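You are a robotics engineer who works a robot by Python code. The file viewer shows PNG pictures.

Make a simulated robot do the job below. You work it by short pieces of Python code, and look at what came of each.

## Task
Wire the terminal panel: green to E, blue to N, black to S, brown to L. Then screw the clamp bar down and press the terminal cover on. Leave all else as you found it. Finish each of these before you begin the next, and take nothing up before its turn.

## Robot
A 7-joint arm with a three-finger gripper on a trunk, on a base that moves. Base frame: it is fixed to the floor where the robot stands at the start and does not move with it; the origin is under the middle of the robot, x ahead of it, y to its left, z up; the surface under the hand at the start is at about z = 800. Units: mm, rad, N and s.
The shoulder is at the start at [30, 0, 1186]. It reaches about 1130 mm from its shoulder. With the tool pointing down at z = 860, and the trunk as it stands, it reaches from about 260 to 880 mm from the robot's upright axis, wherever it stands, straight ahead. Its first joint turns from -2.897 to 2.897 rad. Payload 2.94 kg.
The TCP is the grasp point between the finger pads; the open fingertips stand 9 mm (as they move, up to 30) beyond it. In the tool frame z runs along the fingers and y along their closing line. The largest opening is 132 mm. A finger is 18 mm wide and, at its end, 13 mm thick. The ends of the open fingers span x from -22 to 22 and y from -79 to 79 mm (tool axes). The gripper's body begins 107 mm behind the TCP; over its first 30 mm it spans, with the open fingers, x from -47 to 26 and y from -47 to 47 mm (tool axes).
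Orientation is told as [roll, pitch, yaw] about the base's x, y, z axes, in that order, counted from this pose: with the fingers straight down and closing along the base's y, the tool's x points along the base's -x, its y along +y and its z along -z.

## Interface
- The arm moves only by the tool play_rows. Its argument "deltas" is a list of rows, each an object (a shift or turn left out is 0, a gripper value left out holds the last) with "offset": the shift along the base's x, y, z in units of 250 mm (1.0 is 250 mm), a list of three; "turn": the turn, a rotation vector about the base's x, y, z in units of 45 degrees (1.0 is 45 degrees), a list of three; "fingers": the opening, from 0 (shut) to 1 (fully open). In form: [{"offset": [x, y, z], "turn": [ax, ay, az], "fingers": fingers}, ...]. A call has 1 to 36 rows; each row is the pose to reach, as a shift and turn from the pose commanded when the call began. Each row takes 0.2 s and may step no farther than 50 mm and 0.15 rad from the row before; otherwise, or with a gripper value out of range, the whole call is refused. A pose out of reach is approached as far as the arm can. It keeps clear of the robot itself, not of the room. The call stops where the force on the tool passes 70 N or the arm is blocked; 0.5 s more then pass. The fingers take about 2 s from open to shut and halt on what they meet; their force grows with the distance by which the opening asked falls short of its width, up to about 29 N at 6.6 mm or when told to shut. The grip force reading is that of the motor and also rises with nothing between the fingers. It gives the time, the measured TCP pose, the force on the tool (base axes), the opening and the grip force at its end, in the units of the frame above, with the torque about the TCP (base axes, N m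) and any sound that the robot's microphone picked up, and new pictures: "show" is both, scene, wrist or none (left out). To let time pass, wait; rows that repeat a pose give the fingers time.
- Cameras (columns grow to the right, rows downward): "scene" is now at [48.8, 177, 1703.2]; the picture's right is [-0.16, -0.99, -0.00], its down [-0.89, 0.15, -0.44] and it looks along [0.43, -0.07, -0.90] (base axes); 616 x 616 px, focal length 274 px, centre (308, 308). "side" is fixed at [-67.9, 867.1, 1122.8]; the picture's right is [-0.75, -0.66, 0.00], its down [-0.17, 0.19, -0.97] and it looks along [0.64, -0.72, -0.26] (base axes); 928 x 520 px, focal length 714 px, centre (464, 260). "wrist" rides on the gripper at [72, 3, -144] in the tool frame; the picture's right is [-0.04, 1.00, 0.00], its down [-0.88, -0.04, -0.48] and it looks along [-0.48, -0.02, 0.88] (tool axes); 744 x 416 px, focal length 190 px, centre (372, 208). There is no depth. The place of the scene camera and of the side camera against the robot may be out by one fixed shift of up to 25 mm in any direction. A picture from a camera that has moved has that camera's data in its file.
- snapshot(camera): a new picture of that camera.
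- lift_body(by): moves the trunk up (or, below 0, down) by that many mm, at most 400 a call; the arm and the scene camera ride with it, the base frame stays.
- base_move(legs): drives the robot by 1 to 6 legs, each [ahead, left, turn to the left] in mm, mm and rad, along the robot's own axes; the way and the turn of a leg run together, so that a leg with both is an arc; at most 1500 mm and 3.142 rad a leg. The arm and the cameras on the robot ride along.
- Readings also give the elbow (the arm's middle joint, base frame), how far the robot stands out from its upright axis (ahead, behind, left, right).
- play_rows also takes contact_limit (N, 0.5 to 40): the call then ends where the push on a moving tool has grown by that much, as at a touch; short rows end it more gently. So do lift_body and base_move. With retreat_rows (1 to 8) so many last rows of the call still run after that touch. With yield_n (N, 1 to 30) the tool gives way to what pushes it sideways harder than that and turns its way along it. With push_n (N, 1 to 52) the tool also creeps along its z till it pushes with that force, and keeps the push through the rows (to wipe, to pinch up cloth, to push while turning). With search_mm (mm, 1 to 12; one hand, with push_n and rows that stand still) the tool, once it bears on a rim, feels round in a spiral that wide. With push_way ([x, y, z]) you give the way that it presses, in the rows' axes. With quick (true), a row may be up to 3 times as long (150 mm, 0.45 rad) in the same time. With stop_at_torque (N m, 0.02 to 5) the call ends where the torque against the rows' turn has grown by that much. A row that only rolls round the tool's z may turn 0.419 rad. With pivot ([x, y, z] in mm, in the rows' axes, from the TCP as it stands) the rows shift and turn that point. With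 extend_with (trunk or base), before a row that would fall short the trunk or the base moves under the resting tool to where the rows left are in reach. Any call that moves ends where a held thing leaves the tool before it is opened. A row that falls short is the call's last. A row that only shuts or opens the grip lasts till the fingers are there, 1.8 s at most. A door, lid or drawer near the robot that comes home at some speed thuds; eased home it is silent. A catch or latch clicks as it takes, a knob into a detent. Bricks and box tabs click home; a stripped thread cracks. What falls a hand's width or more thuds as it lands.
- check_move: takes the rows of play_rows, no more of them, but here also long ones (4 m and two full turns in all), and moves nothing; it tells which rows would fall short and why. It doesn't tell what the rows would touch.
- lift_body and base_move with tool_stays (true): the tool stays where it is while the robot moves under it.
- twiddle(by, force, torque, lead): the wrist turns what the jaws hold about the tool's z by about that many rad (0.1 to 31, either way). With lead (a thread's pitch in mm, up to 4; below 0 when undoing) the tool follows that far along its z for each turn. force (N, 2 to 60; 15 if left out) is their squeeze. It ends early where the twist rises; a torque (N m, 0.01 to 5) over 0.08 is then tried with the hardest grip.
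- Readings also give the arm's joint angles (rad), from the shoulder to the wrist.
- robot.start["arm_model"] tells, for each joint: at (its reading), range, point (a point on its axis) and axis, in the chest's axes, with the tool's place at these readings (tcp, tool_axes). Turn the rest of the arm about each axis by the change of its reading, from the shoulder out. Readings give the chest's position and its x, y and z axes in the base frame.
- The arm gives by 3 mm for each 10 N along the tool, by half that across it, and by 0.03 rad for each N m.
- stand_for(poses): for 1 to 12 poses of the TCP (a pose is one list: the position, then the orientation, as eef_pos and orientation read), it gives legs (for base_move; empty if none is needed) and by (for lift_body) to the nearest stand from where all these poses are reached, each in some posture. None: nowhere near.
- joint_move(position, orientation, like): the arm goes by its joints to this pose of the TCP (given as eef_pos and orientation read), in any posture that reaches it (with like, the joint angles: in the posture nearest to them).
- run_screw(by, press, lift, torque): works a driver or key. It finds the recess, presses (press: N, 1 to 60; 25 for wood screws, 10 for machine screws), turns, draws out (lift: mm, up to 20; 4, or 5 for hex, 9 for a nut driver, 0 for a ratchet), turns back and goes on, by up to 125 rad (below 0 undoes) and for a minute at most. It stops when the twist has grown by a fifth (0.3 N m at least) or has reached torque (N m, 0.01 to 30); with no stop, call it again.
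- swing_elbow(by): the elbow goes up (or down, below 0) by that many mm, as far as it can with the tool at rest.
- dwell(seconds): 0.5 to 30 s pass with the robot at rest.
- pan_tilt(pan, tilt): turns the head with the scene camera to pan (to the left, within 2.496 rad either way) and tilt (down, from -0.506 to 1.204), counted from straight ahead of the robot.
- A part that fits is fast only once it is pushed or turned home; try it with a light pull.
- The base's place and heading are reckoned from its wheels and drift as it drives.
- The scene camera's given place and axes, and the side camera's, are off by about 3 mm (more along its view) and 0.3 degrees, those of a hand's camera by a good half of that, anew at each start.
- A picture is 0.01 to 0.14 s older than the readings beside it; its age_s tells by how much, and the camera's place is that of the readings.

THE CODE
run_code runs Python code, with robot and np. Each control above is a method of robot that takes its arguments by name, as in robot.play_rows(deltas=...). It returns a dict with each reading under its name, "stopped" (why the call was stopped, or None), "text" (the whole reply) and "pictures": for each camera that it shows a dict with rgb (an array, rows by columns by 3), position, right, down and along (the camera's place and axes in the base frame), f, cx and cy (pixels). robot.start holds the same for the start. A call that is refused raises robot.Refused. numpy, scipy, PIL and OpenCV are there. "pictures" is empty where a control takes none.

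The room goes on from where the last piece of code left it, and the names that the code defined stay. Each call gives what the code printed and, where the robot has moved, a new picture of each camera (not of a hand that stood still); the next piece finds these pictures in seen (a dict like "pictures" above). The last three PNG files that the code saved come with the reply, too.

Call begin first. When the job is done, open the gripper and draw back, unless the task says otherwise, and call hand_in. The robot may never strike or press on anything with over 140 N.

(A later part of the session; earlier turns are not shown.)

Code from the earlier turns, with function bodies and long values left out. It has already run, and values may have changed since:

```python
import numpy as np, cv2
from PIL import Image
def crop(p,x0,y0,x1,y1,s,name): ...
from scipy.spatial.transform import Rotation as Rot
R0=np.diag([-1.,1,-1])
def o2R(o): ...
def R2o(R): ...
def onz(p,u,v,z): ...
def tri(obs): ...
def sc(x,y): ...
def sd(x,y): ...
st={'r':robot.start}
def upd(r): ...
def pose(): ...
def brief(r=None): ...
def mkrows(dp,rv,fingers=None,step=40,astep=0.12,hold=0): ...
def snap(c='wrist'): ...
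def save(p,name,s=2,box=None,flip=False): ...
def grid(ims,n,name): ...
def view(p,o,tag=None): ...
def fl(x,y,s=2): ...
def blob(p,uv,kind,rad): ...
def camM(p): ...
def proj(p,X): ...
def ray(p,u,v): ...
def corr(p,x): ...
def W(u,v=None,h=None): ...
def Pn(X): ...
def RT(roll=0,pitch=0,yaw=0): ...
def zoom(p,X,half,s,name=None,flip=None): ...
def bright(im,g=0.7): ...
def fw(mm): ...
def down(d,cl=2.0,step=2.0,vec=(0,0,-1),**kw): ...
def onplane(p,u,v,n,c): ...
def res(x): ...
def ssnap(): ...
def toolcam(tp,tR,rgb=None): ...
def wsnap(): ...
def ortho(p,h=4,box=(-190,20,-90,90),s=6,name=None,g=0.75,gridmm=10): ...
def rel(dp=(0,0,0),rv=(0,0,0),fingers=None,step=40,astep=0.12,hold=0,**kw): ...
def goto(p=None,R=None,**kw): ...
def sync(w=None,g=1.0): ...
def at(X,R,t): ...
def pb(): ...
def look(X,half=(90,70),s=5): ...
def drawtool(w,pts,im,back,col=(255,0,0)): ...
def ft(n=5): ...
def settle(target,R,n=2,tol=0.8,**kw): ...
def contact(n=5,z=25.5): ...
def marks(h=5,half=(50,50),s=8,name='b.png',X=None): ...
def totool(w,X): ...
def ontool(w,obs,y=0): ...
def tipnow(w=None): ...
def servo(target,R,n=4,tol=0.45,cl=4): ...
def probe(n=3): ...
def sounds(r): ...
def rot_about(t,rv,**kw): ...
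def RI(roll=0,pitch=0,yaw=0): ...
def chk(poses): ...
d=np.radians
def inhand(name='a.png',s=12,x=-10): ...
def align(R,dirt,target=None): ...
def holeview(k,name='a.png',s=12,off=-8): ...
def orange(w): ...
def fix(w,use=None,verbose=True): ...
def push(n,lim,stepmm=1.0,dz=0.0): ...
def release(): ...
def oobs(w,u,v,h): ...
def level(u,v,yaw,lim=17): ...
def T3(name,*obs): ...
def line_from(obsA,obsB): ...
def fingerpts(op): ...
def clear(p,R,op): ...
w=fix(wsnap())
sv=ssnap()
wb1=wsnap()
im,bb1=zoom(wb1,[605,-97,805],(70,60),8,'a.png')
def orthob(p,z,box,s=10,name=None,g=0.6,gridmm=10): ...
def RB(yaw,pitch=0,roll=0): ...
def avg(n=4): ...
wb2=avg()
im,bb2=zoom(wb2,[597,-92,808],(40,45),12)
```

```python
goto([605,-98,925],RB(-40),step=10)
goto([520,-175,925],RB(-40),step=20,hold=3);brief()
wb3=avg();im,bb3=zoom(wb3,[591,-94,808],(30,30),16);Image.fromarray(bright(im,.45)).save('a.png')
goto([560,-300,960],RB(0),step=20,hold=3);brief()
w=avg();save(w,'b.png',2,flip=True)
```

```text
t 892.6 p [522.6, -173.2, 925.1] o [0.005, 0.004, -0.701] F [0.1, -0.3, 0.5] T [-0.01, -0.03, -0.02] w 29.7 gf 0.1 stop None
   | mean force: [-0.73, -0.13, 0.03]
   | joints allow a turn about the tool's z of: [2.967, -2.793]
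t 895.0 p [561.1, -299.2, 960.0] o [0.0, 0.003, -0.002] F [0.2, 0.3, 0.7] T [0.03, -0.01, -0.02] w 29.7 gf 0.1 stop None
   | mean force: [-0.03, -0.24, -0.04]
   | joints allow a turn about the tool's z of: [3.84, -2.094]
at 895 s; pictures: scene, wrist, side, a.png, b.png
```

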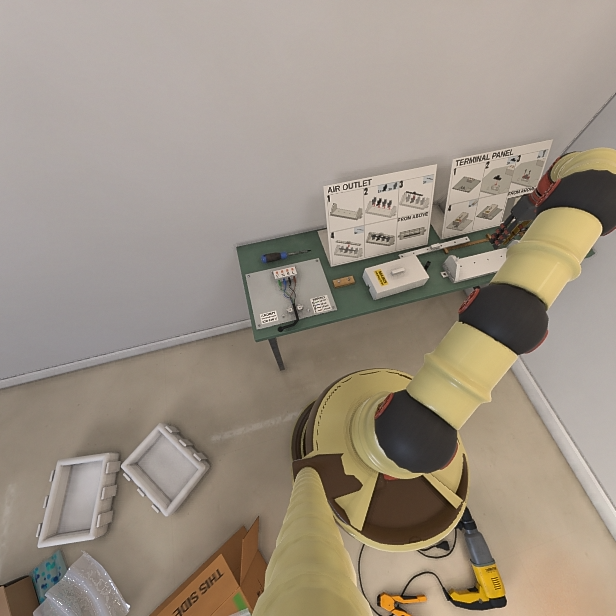

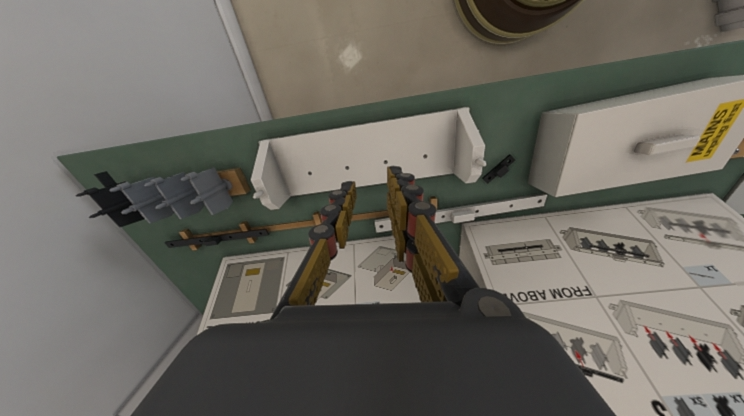

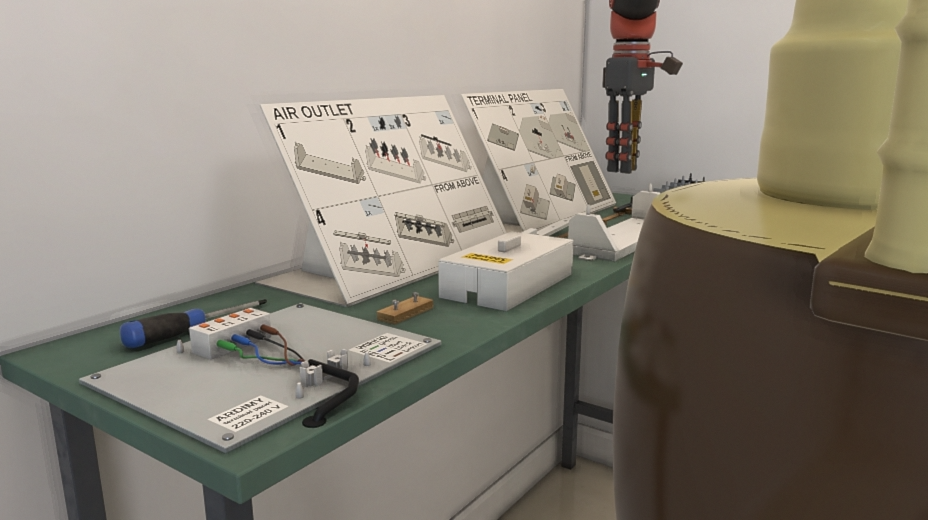

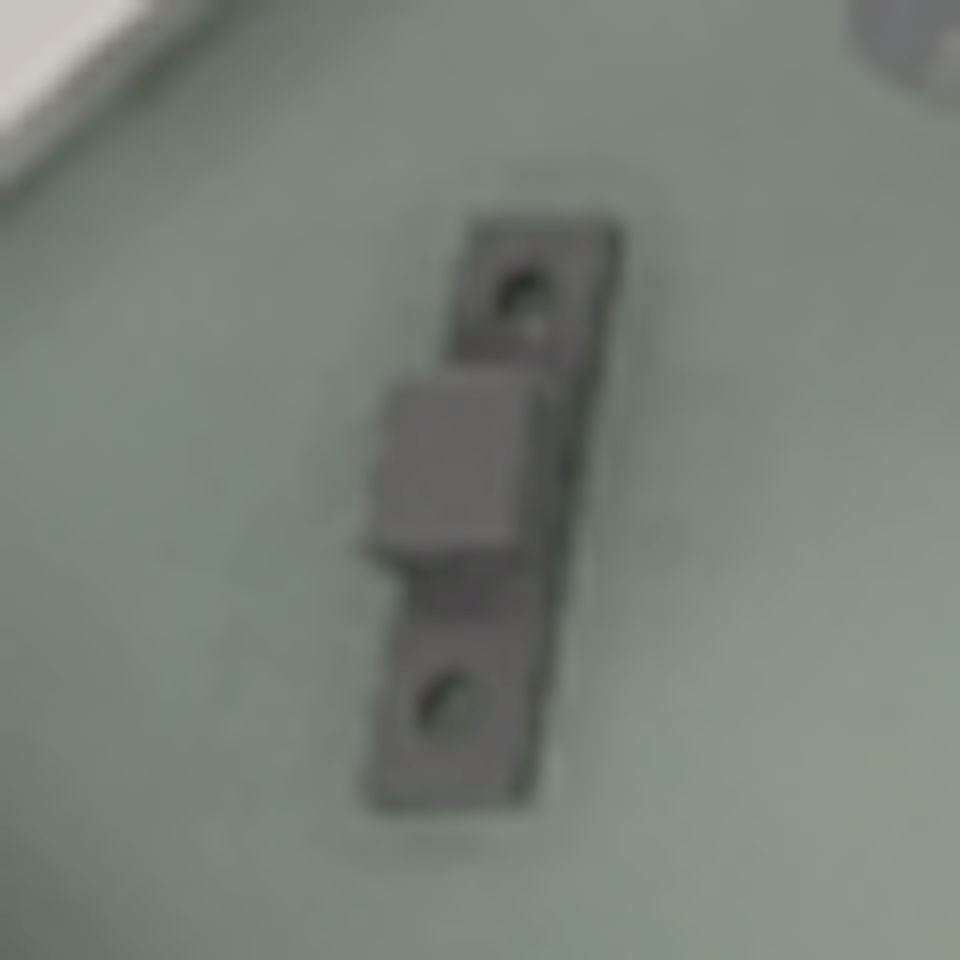

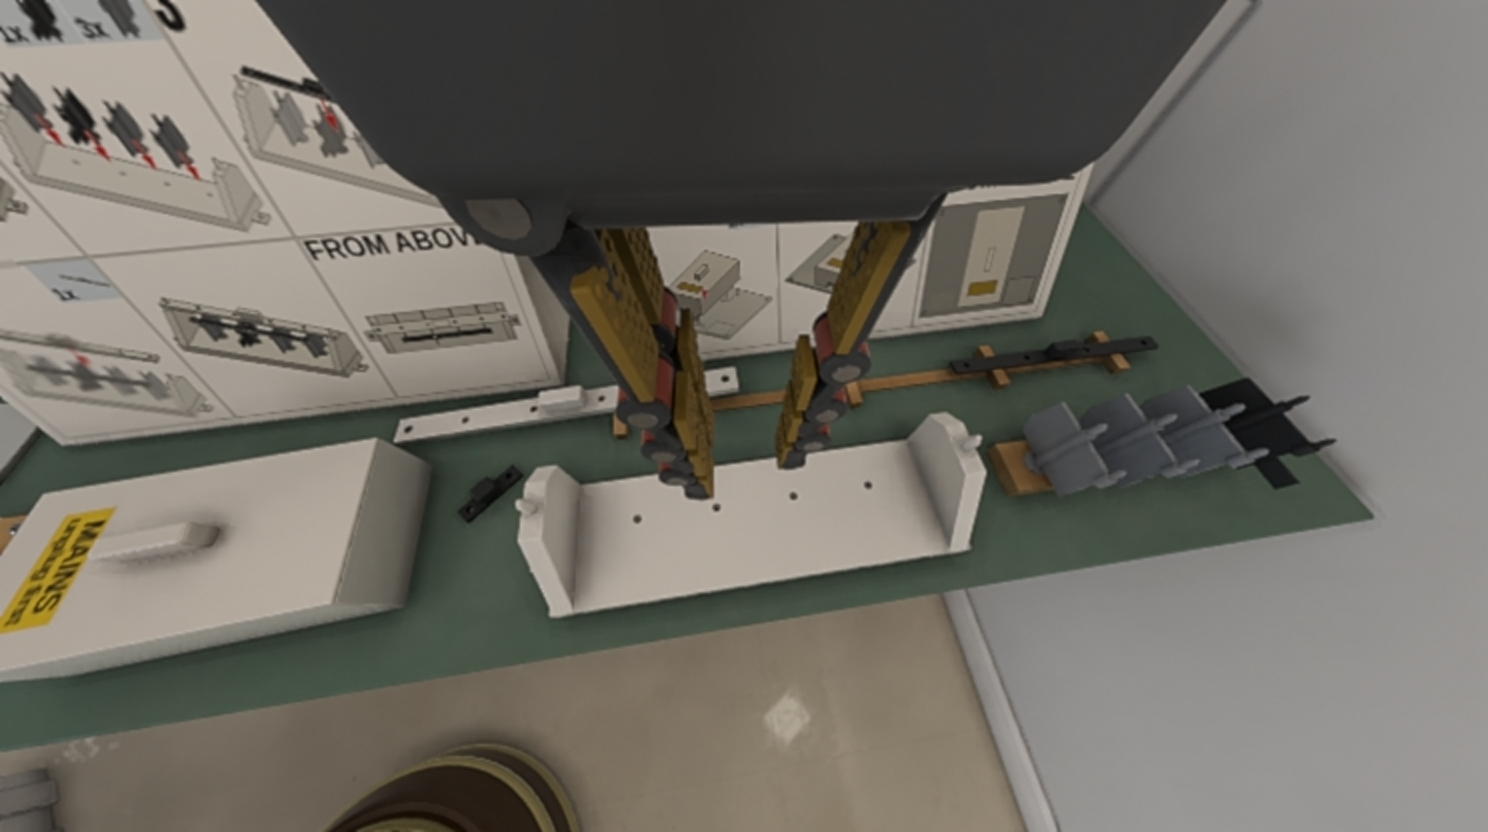

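```python
for n_,a,b in(('h1',(532,403),(525,293)),('h2',(542,755),(447,706)),('c1',(470,467),(392,372)),('c2',(603,467),(540,370)),('c3',(607,628),(517,548)),('c4',(475,628),(365,550)),('e1',(468,338),(470,215)),('e2',(472,845),(365,812)),('e3',(612,845),(515,810))):
    print(n_,*tri([bb2(*a),bb3(*b)]))
goto([610,-330,965],RB(-75),step=20,hold=3);brief()
w=avg();save(w,'b.png',2,flip=False)
im=w['rgb'][:,430:];im=cv2.resize(np.rot90(im,1).copy(),None,fx=4,fy=4,interpolation=cv2.INTER_CUBIC);Image.fromarray(im).save('a.png')
```

```text
h1 [ 604.23 -106.43  804.84] [[0.0, 0.1], [0.0, -0.1]]
h2 [577.48 -82.19 806.13] [[0.0, -0.2], [-0.0, 0.2]]
c1 [601.39 -94.93 814.27] [[-0.0, -0.1], [-0.0, 0.1]]
c2 [ 592.32 -104.41  815.25] [[0.0, 0.0], [0.0, -0.0]]
c3 [581.31 -94.27 813.28] [[-0.0, 0.3], [0.0, -0.2]]
c4 [589.86 -84.87 813.4 ] [[-0.0, 0.2], [0.0, -0.2]]
e1 [ 614.33 -106.66  804.03] [[0.0, 0.2], [0.0, -0.2]]
e2 [576.37 -71.89 802.19] [[0.0, -0.3], [-0.0, 0.2]]
e3 [567.09 -81.58 804.34] [[0.0, -0.2], [-0.0, 0.2]]
t 898.9 p [610.9, -329.3, 965.4] o [0.001, -0.001, -1.313] F [0.6, 0.5, 0.2] T [0.03, 0.01, 0.03] w 29.7 gf 0.1 stop None
   | mean force: [-0.13, -0.14, -0.09]
   | joints allow a turn about the tool's z of: [2.443, -3.491]
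at 899 s; pictures: scene, wrist, side, b.png, a.png
```

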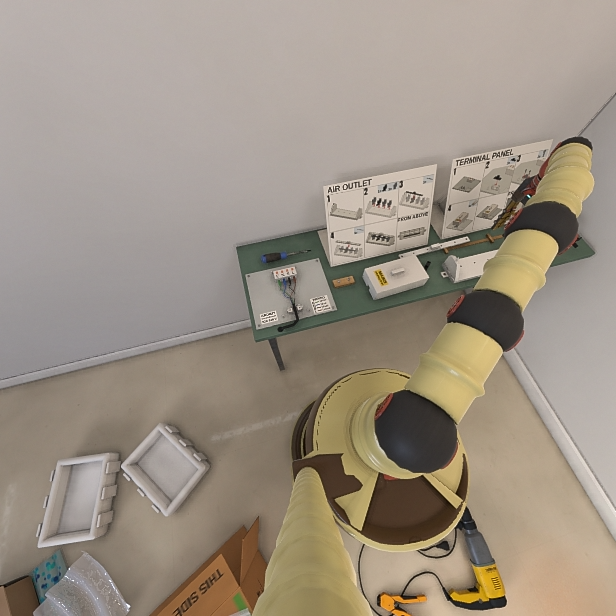

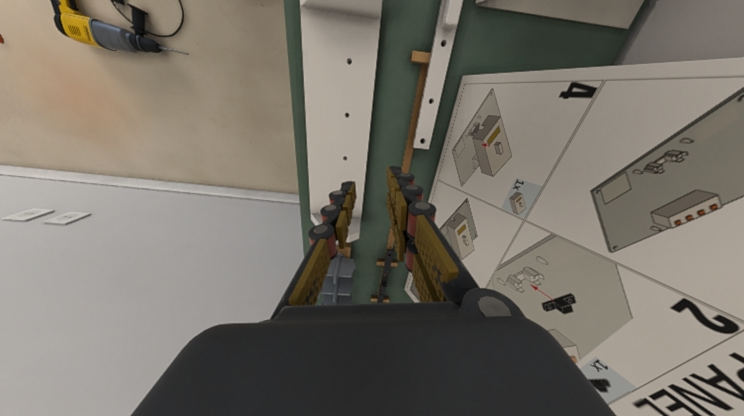

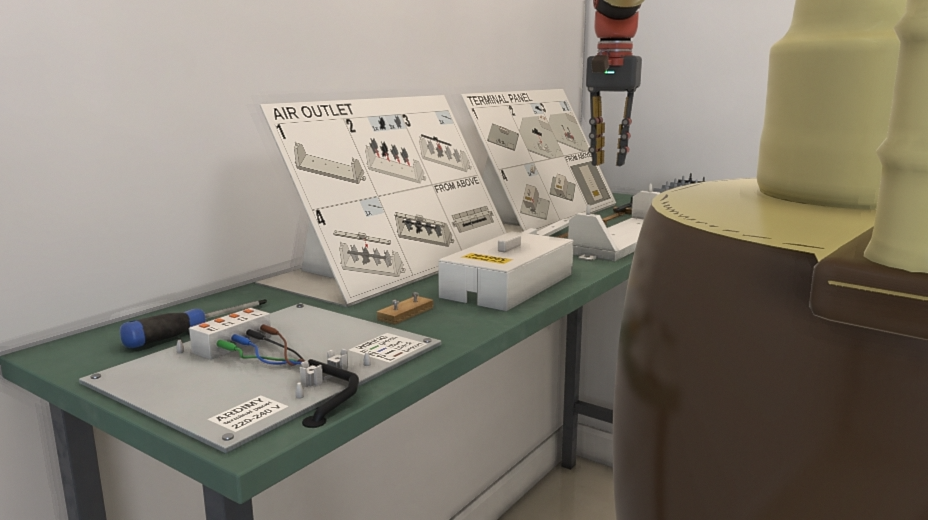

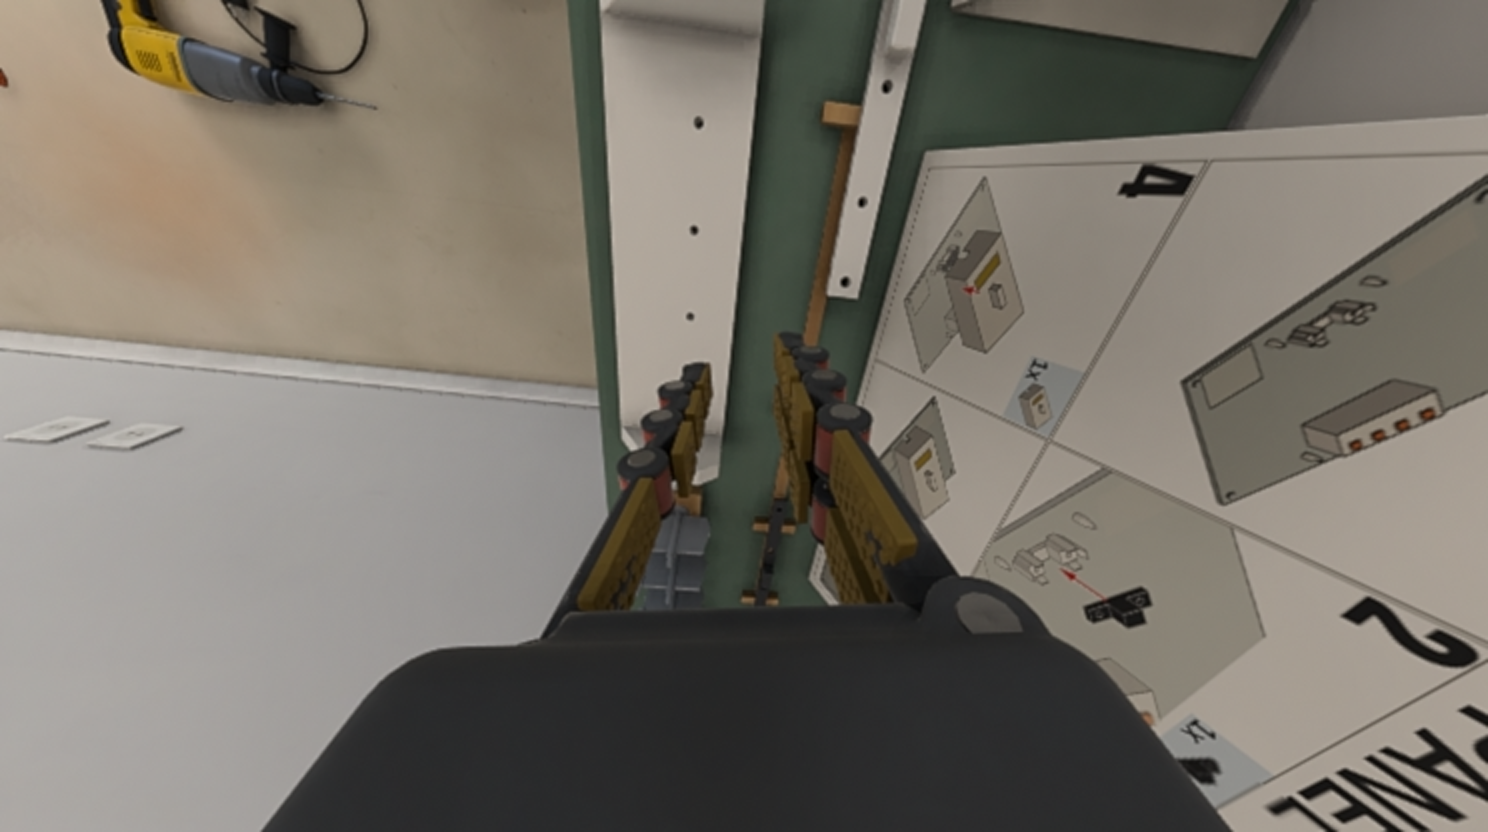

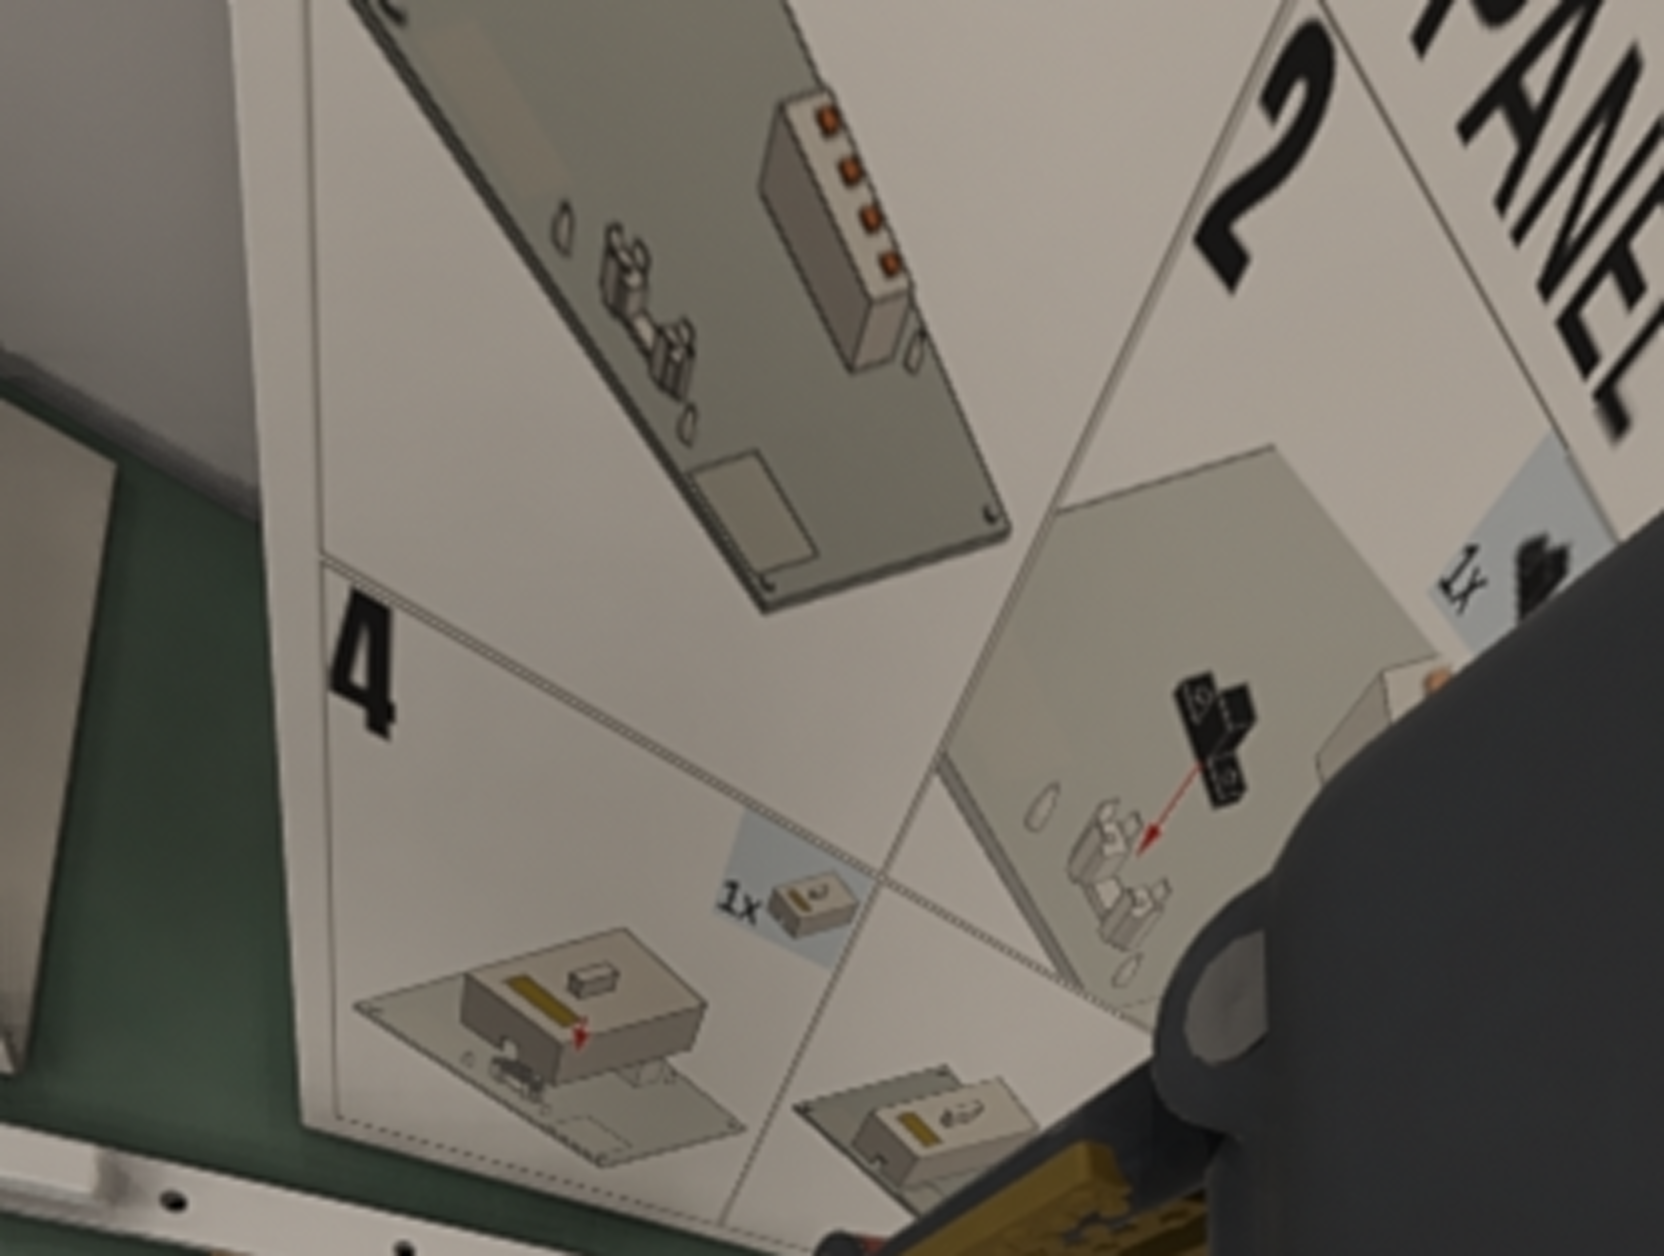

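```python
goto([600,-250,975],RB(-42.4),step=20)
goto([591,-94.3,930],RB(-42.4),step=20,fingers=fw(22))
r=settle([591,-94.3,855],RB(-42.4),step=6,contact_limit=4);brief()
w=avg();im,bk=zoom(w,[591,-94,808],(40,45),12);im=bright(im,.45)
c=np.array([591,-94.3,814.0]);drawtool(w,[c+w['tR']@[x,y,0] for x in(-8,0,8) for y in(-6.5,6.5)],im,bk)
Image.fromarray(im).save('a.png')
```

```text
t 907.1 p [591.5, -94.7, 854.9] o [-0.003, -0.001, -0.746] F [0.0, -0.1, 0.8] T [0.04, -0.02, 0.01] w 21.9 gf 0.0 stop None
   | mean force: [0.08, -0.23, -0.39]
   | joints allow a turn about the tool's z of: [2.793, -3.142]
at 907 s; pictures: scene, wrist, side, a.png
```

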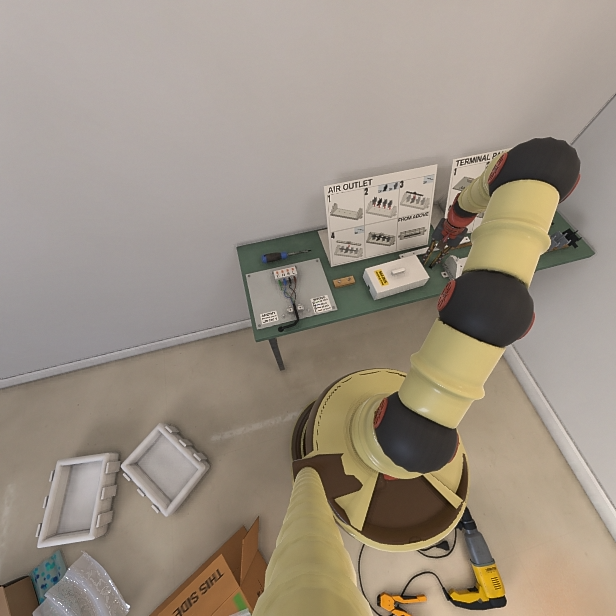

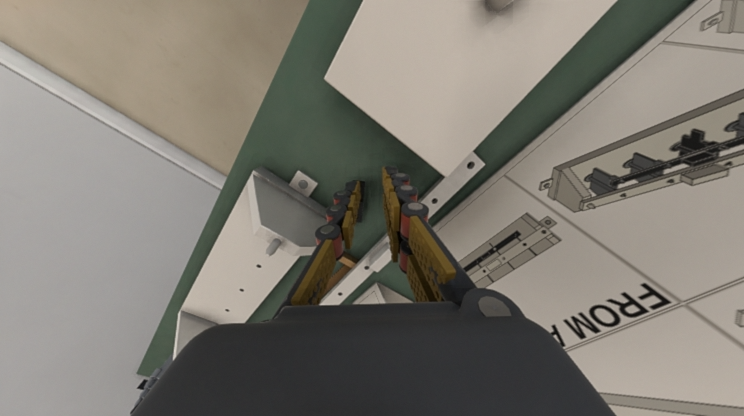

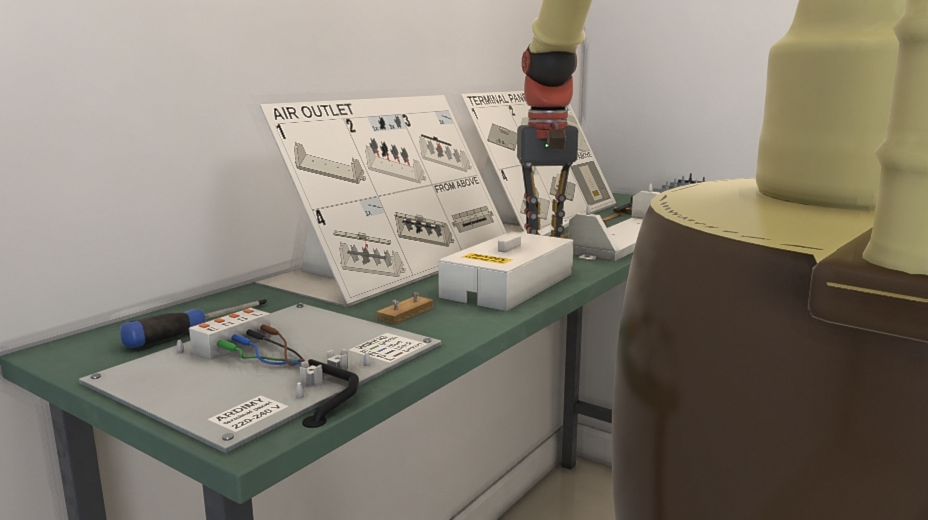

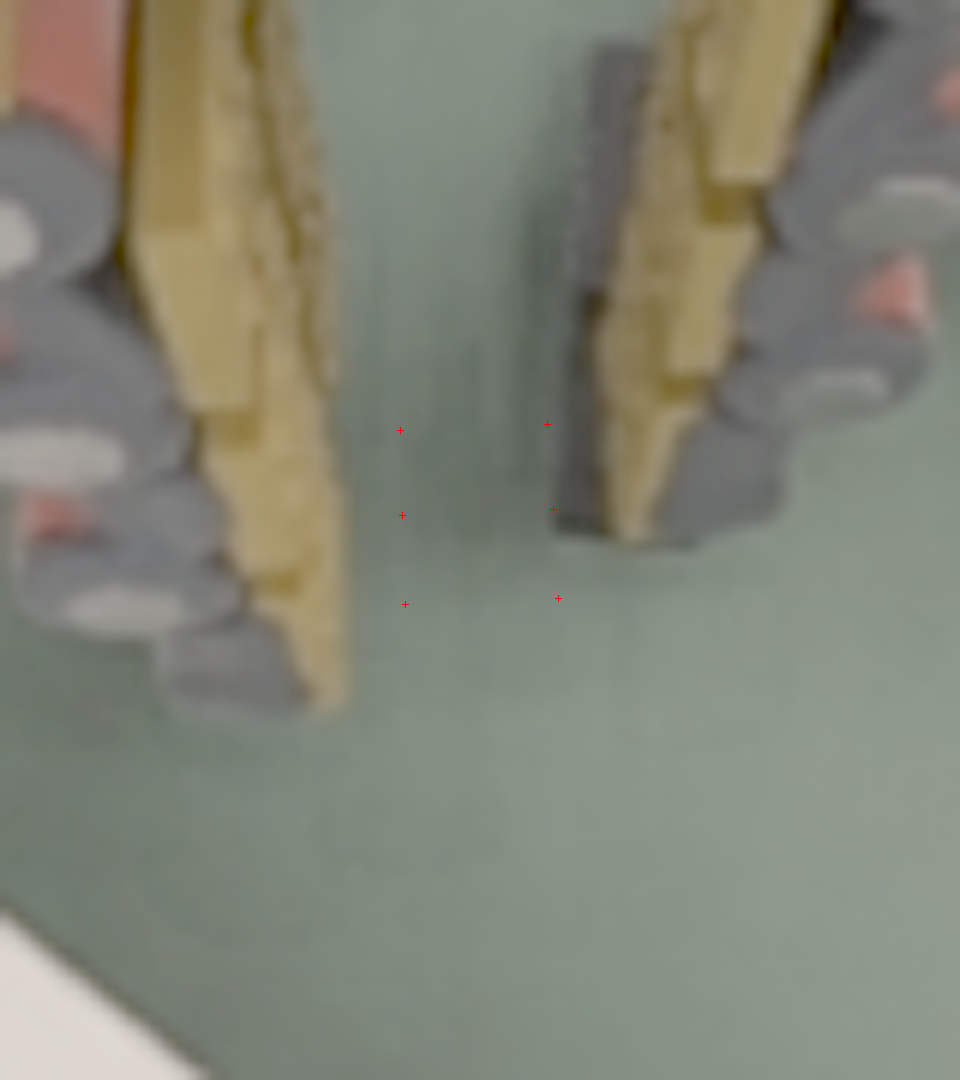

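```python
goto([605,-98,890],RB(-40),fingers=fw(30),step=6,hold=3,contact_limit=5);brief()
wb4=avg();A=orthob(wb4,805,(555,660,-150,-50),8,g=.45);B=orthob(wb2,805,(555,660,-150,-50),8,g=.45)
robot.dwell(seconds=3)
wb5=avg();C=orthob(wb5,805,(555,660,-150,-50),8,g=.45)
Image.fromarray(np.hstack([B,A])).save('a.png');Image.fromarray(C).save('b.png')
```

```text
t 909.4 p [604.7, -97.5, 891.4] o [-0.002, 0.003, -0.702] F [-0.8, -0.7, 0.1] T [0.0, -0.01, 0.01] w 30.2 gf 0.1 stop None
   | mean force: [0.03, 0.03, -0.07]
   | joints allow a turn about the tool's z of: [2.793, -2.967]
at 912 s; pictures: scene, wrist, side, a.png, b.png
```

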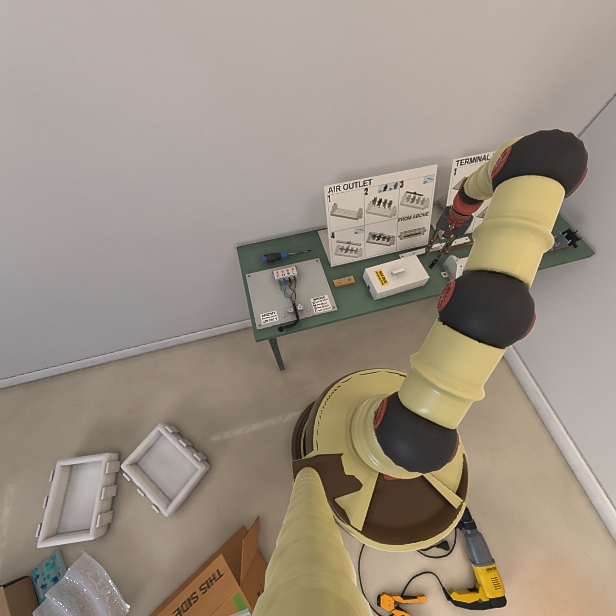

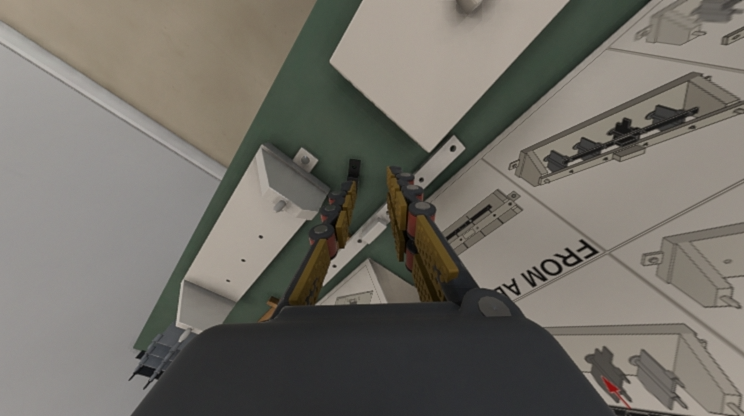

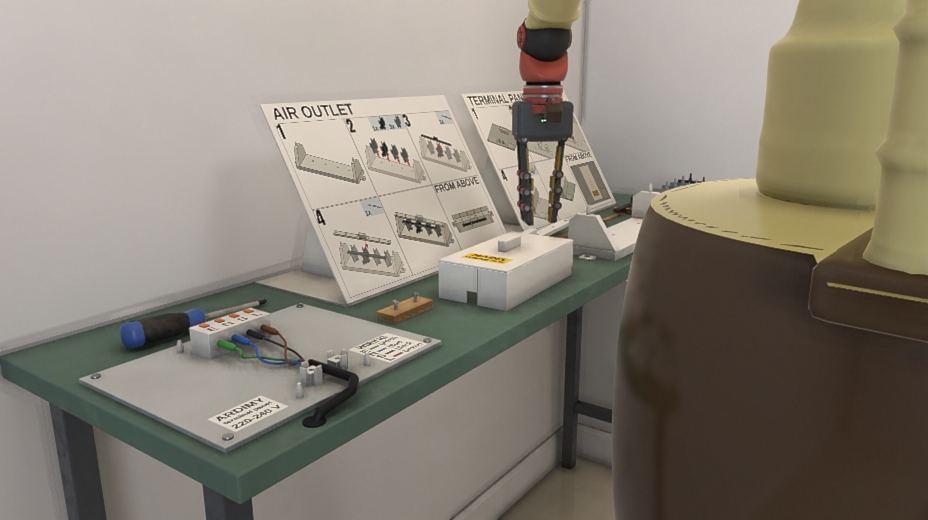

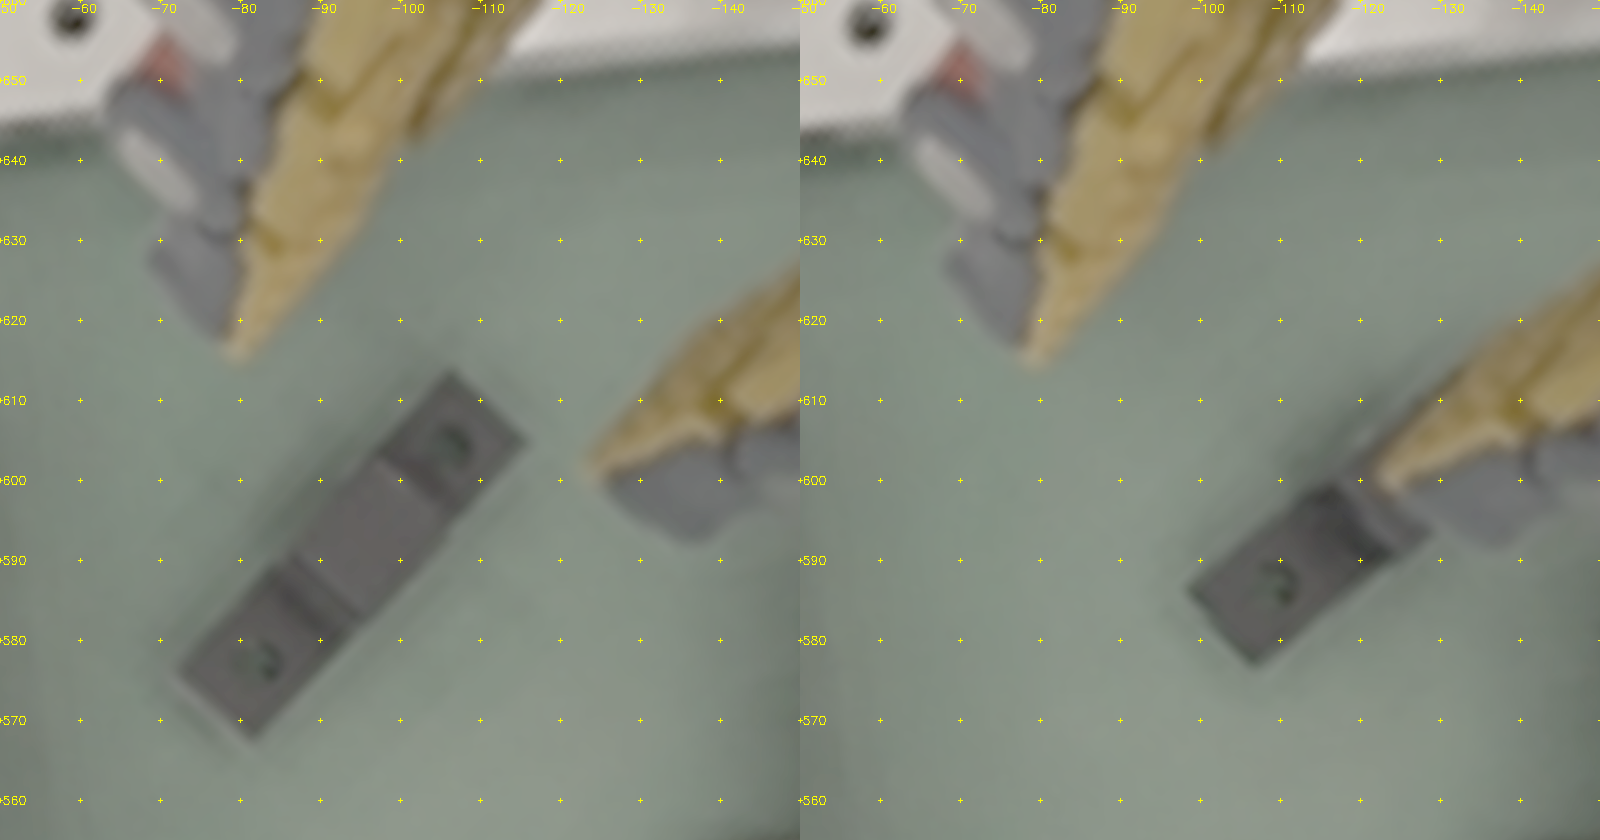

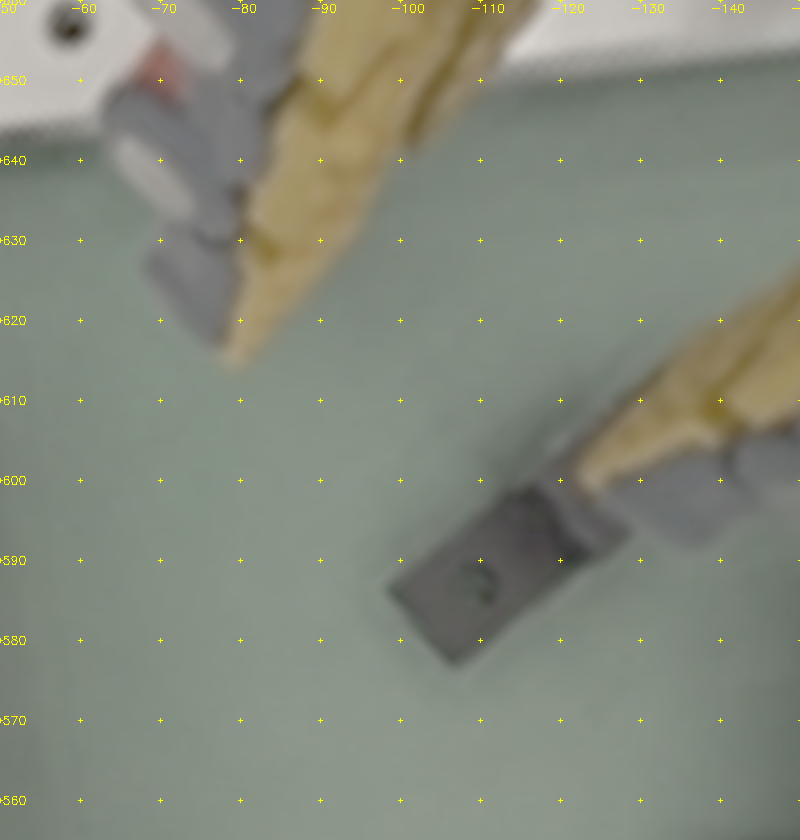

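```python
goto([610,-138,900],RB(-52),step=6,hold=3,contact_limit=5);brief()
wb6=avg();orthob(wb6,805,(530,680,-210,-60),7,'a.png',g=.5)
im,bb6=zoom(wb6,[597,-123,808],(40,45),12);Image.fromarray(bright(im,.45)).save('b.png')
```

```text
t 914.9 p [611.3, -138.8, 900.6] o [0.004, 0.003, -0.909] F [0.1, 0.0, -0.2] T [0.01, -0.01, -0.02] w 30.2 gf 0.1 stop None
   | mean force: [0.37, -0.12, 0.04]
   | joints allow a turn about the tool's z of: [2.618, -3.142]
at 915 s; pictures: scene, wrist, side, a.png, b.png
```

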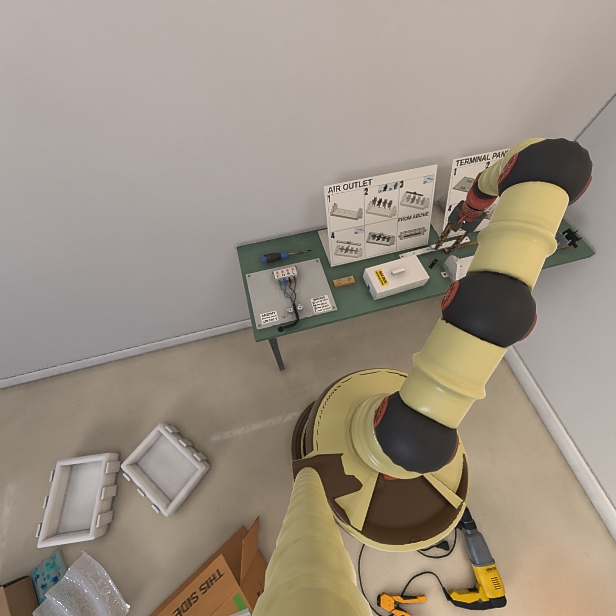

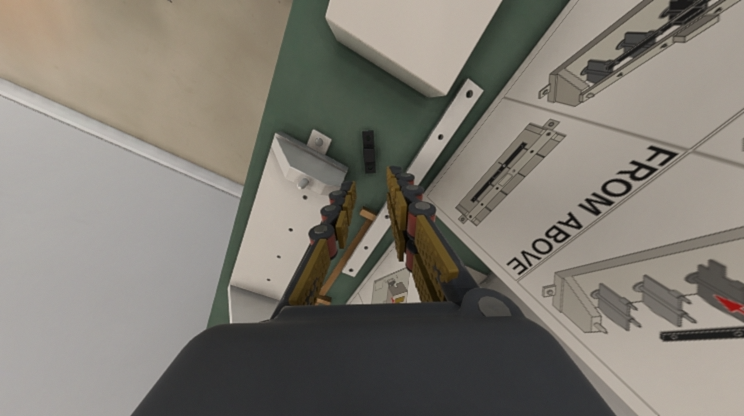

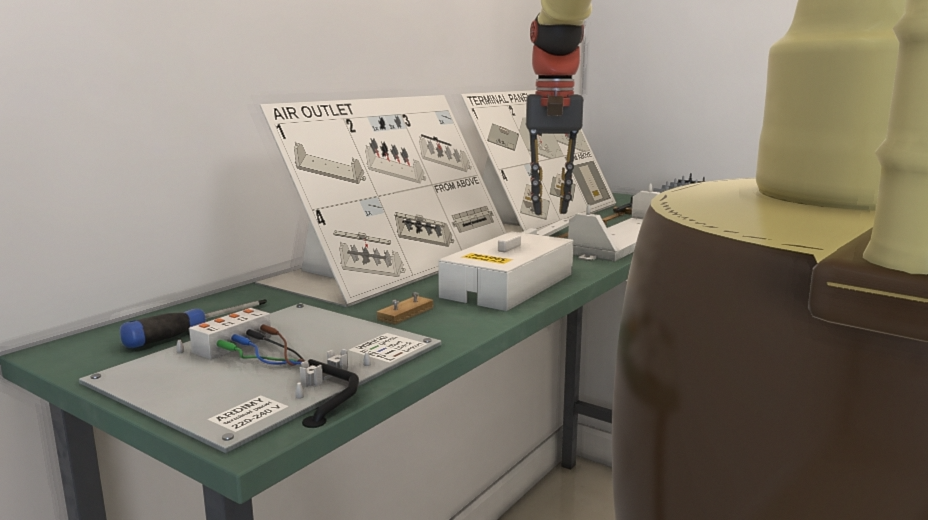

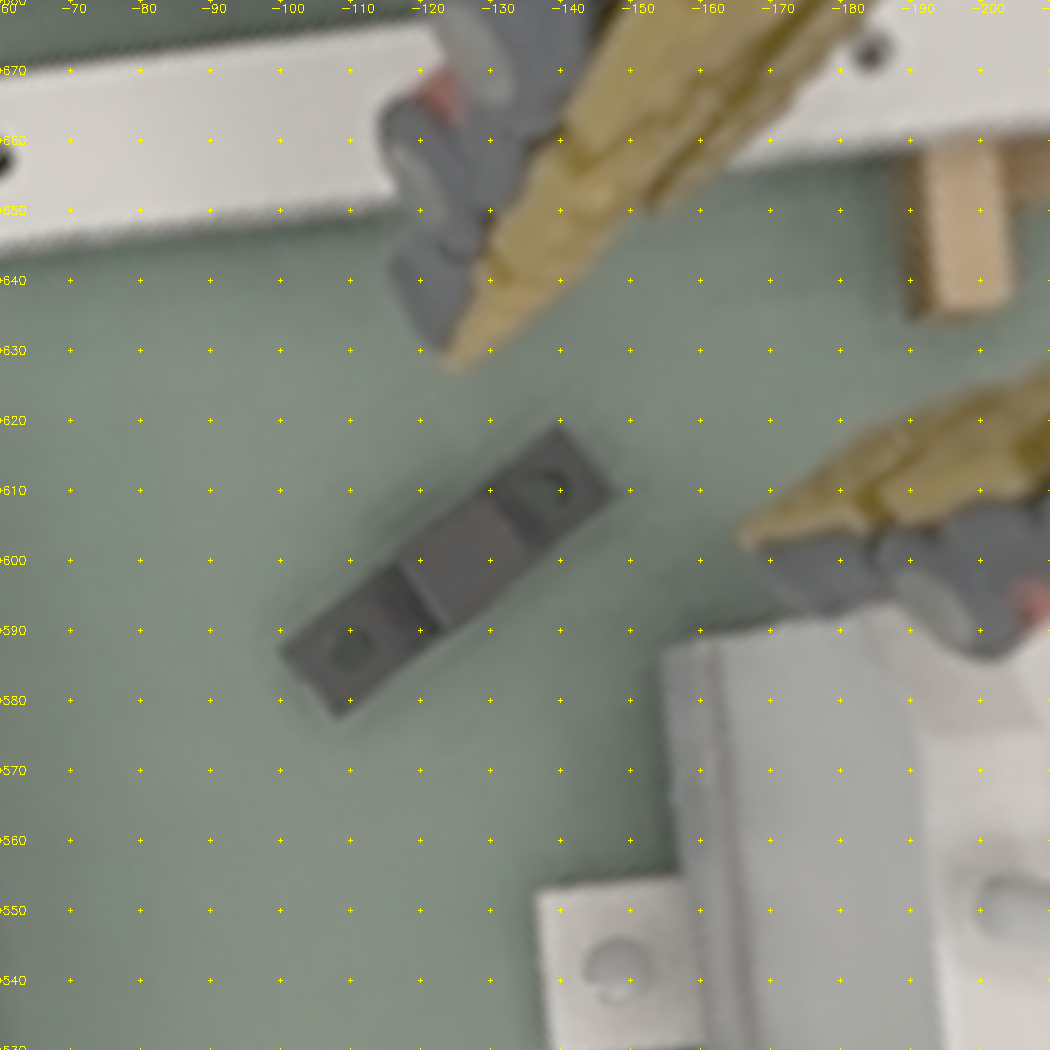

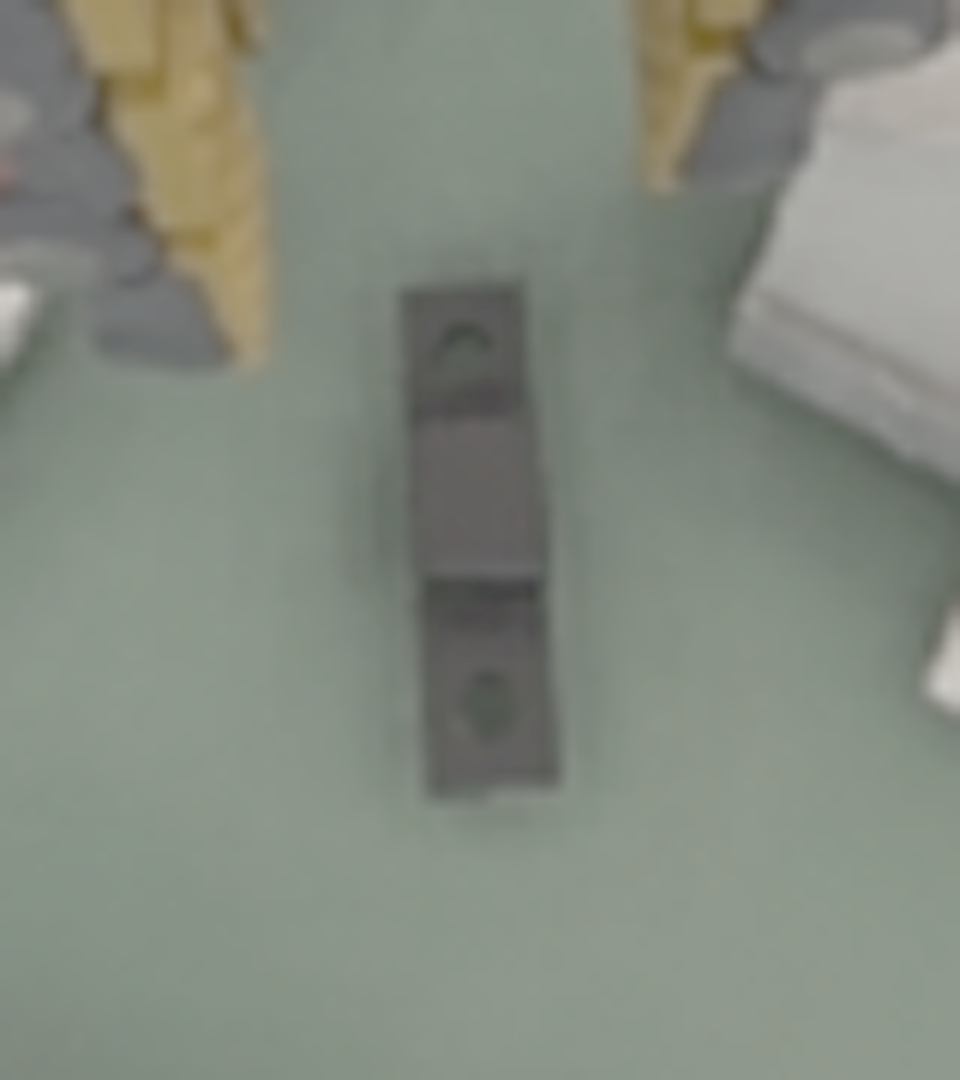

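```python
cb=np.array([598.2,-123.7])
goto([*cb,890],RB(-52),fingers=fw(21),step=6,hold=1)
r=settle([*cb,850],RB(-52),step=4,contact_limit=3);brief()
def barview(z=814,name='a.png'):
    w=avg();c=np.array([*cb,z]);im,bk=zoom(w,c,(36,40),12);im=bright(im,.45)
    c=np.array([*w['tp'][:2],z]);drawtool(w,[c+w['tR']@[x,y,0] for x in(-8,0,8) for y in(-6.5,6.5)]+[c+w['tR']@[x,0,9] for x in(-18,18)],im,bk)
    Image.fromarray(im).save(name);return w,bk
w,bk=barview()
```

```text
t 920.4 p [598.6, -123.1, 848.2] o [0.004, 0.005, -0.909] F [0.5, -0.1, 1.1] T [-0.01, 0.0, -0.01] w 21.1 gf 0.0 stop None
   | mean force: [-0.06, -0.27, -0.16]
   | joints allow a turn about the tool's z of: [2.618, -3.142]
at 920 s; pictures: scene, wrist, side, a.png
```

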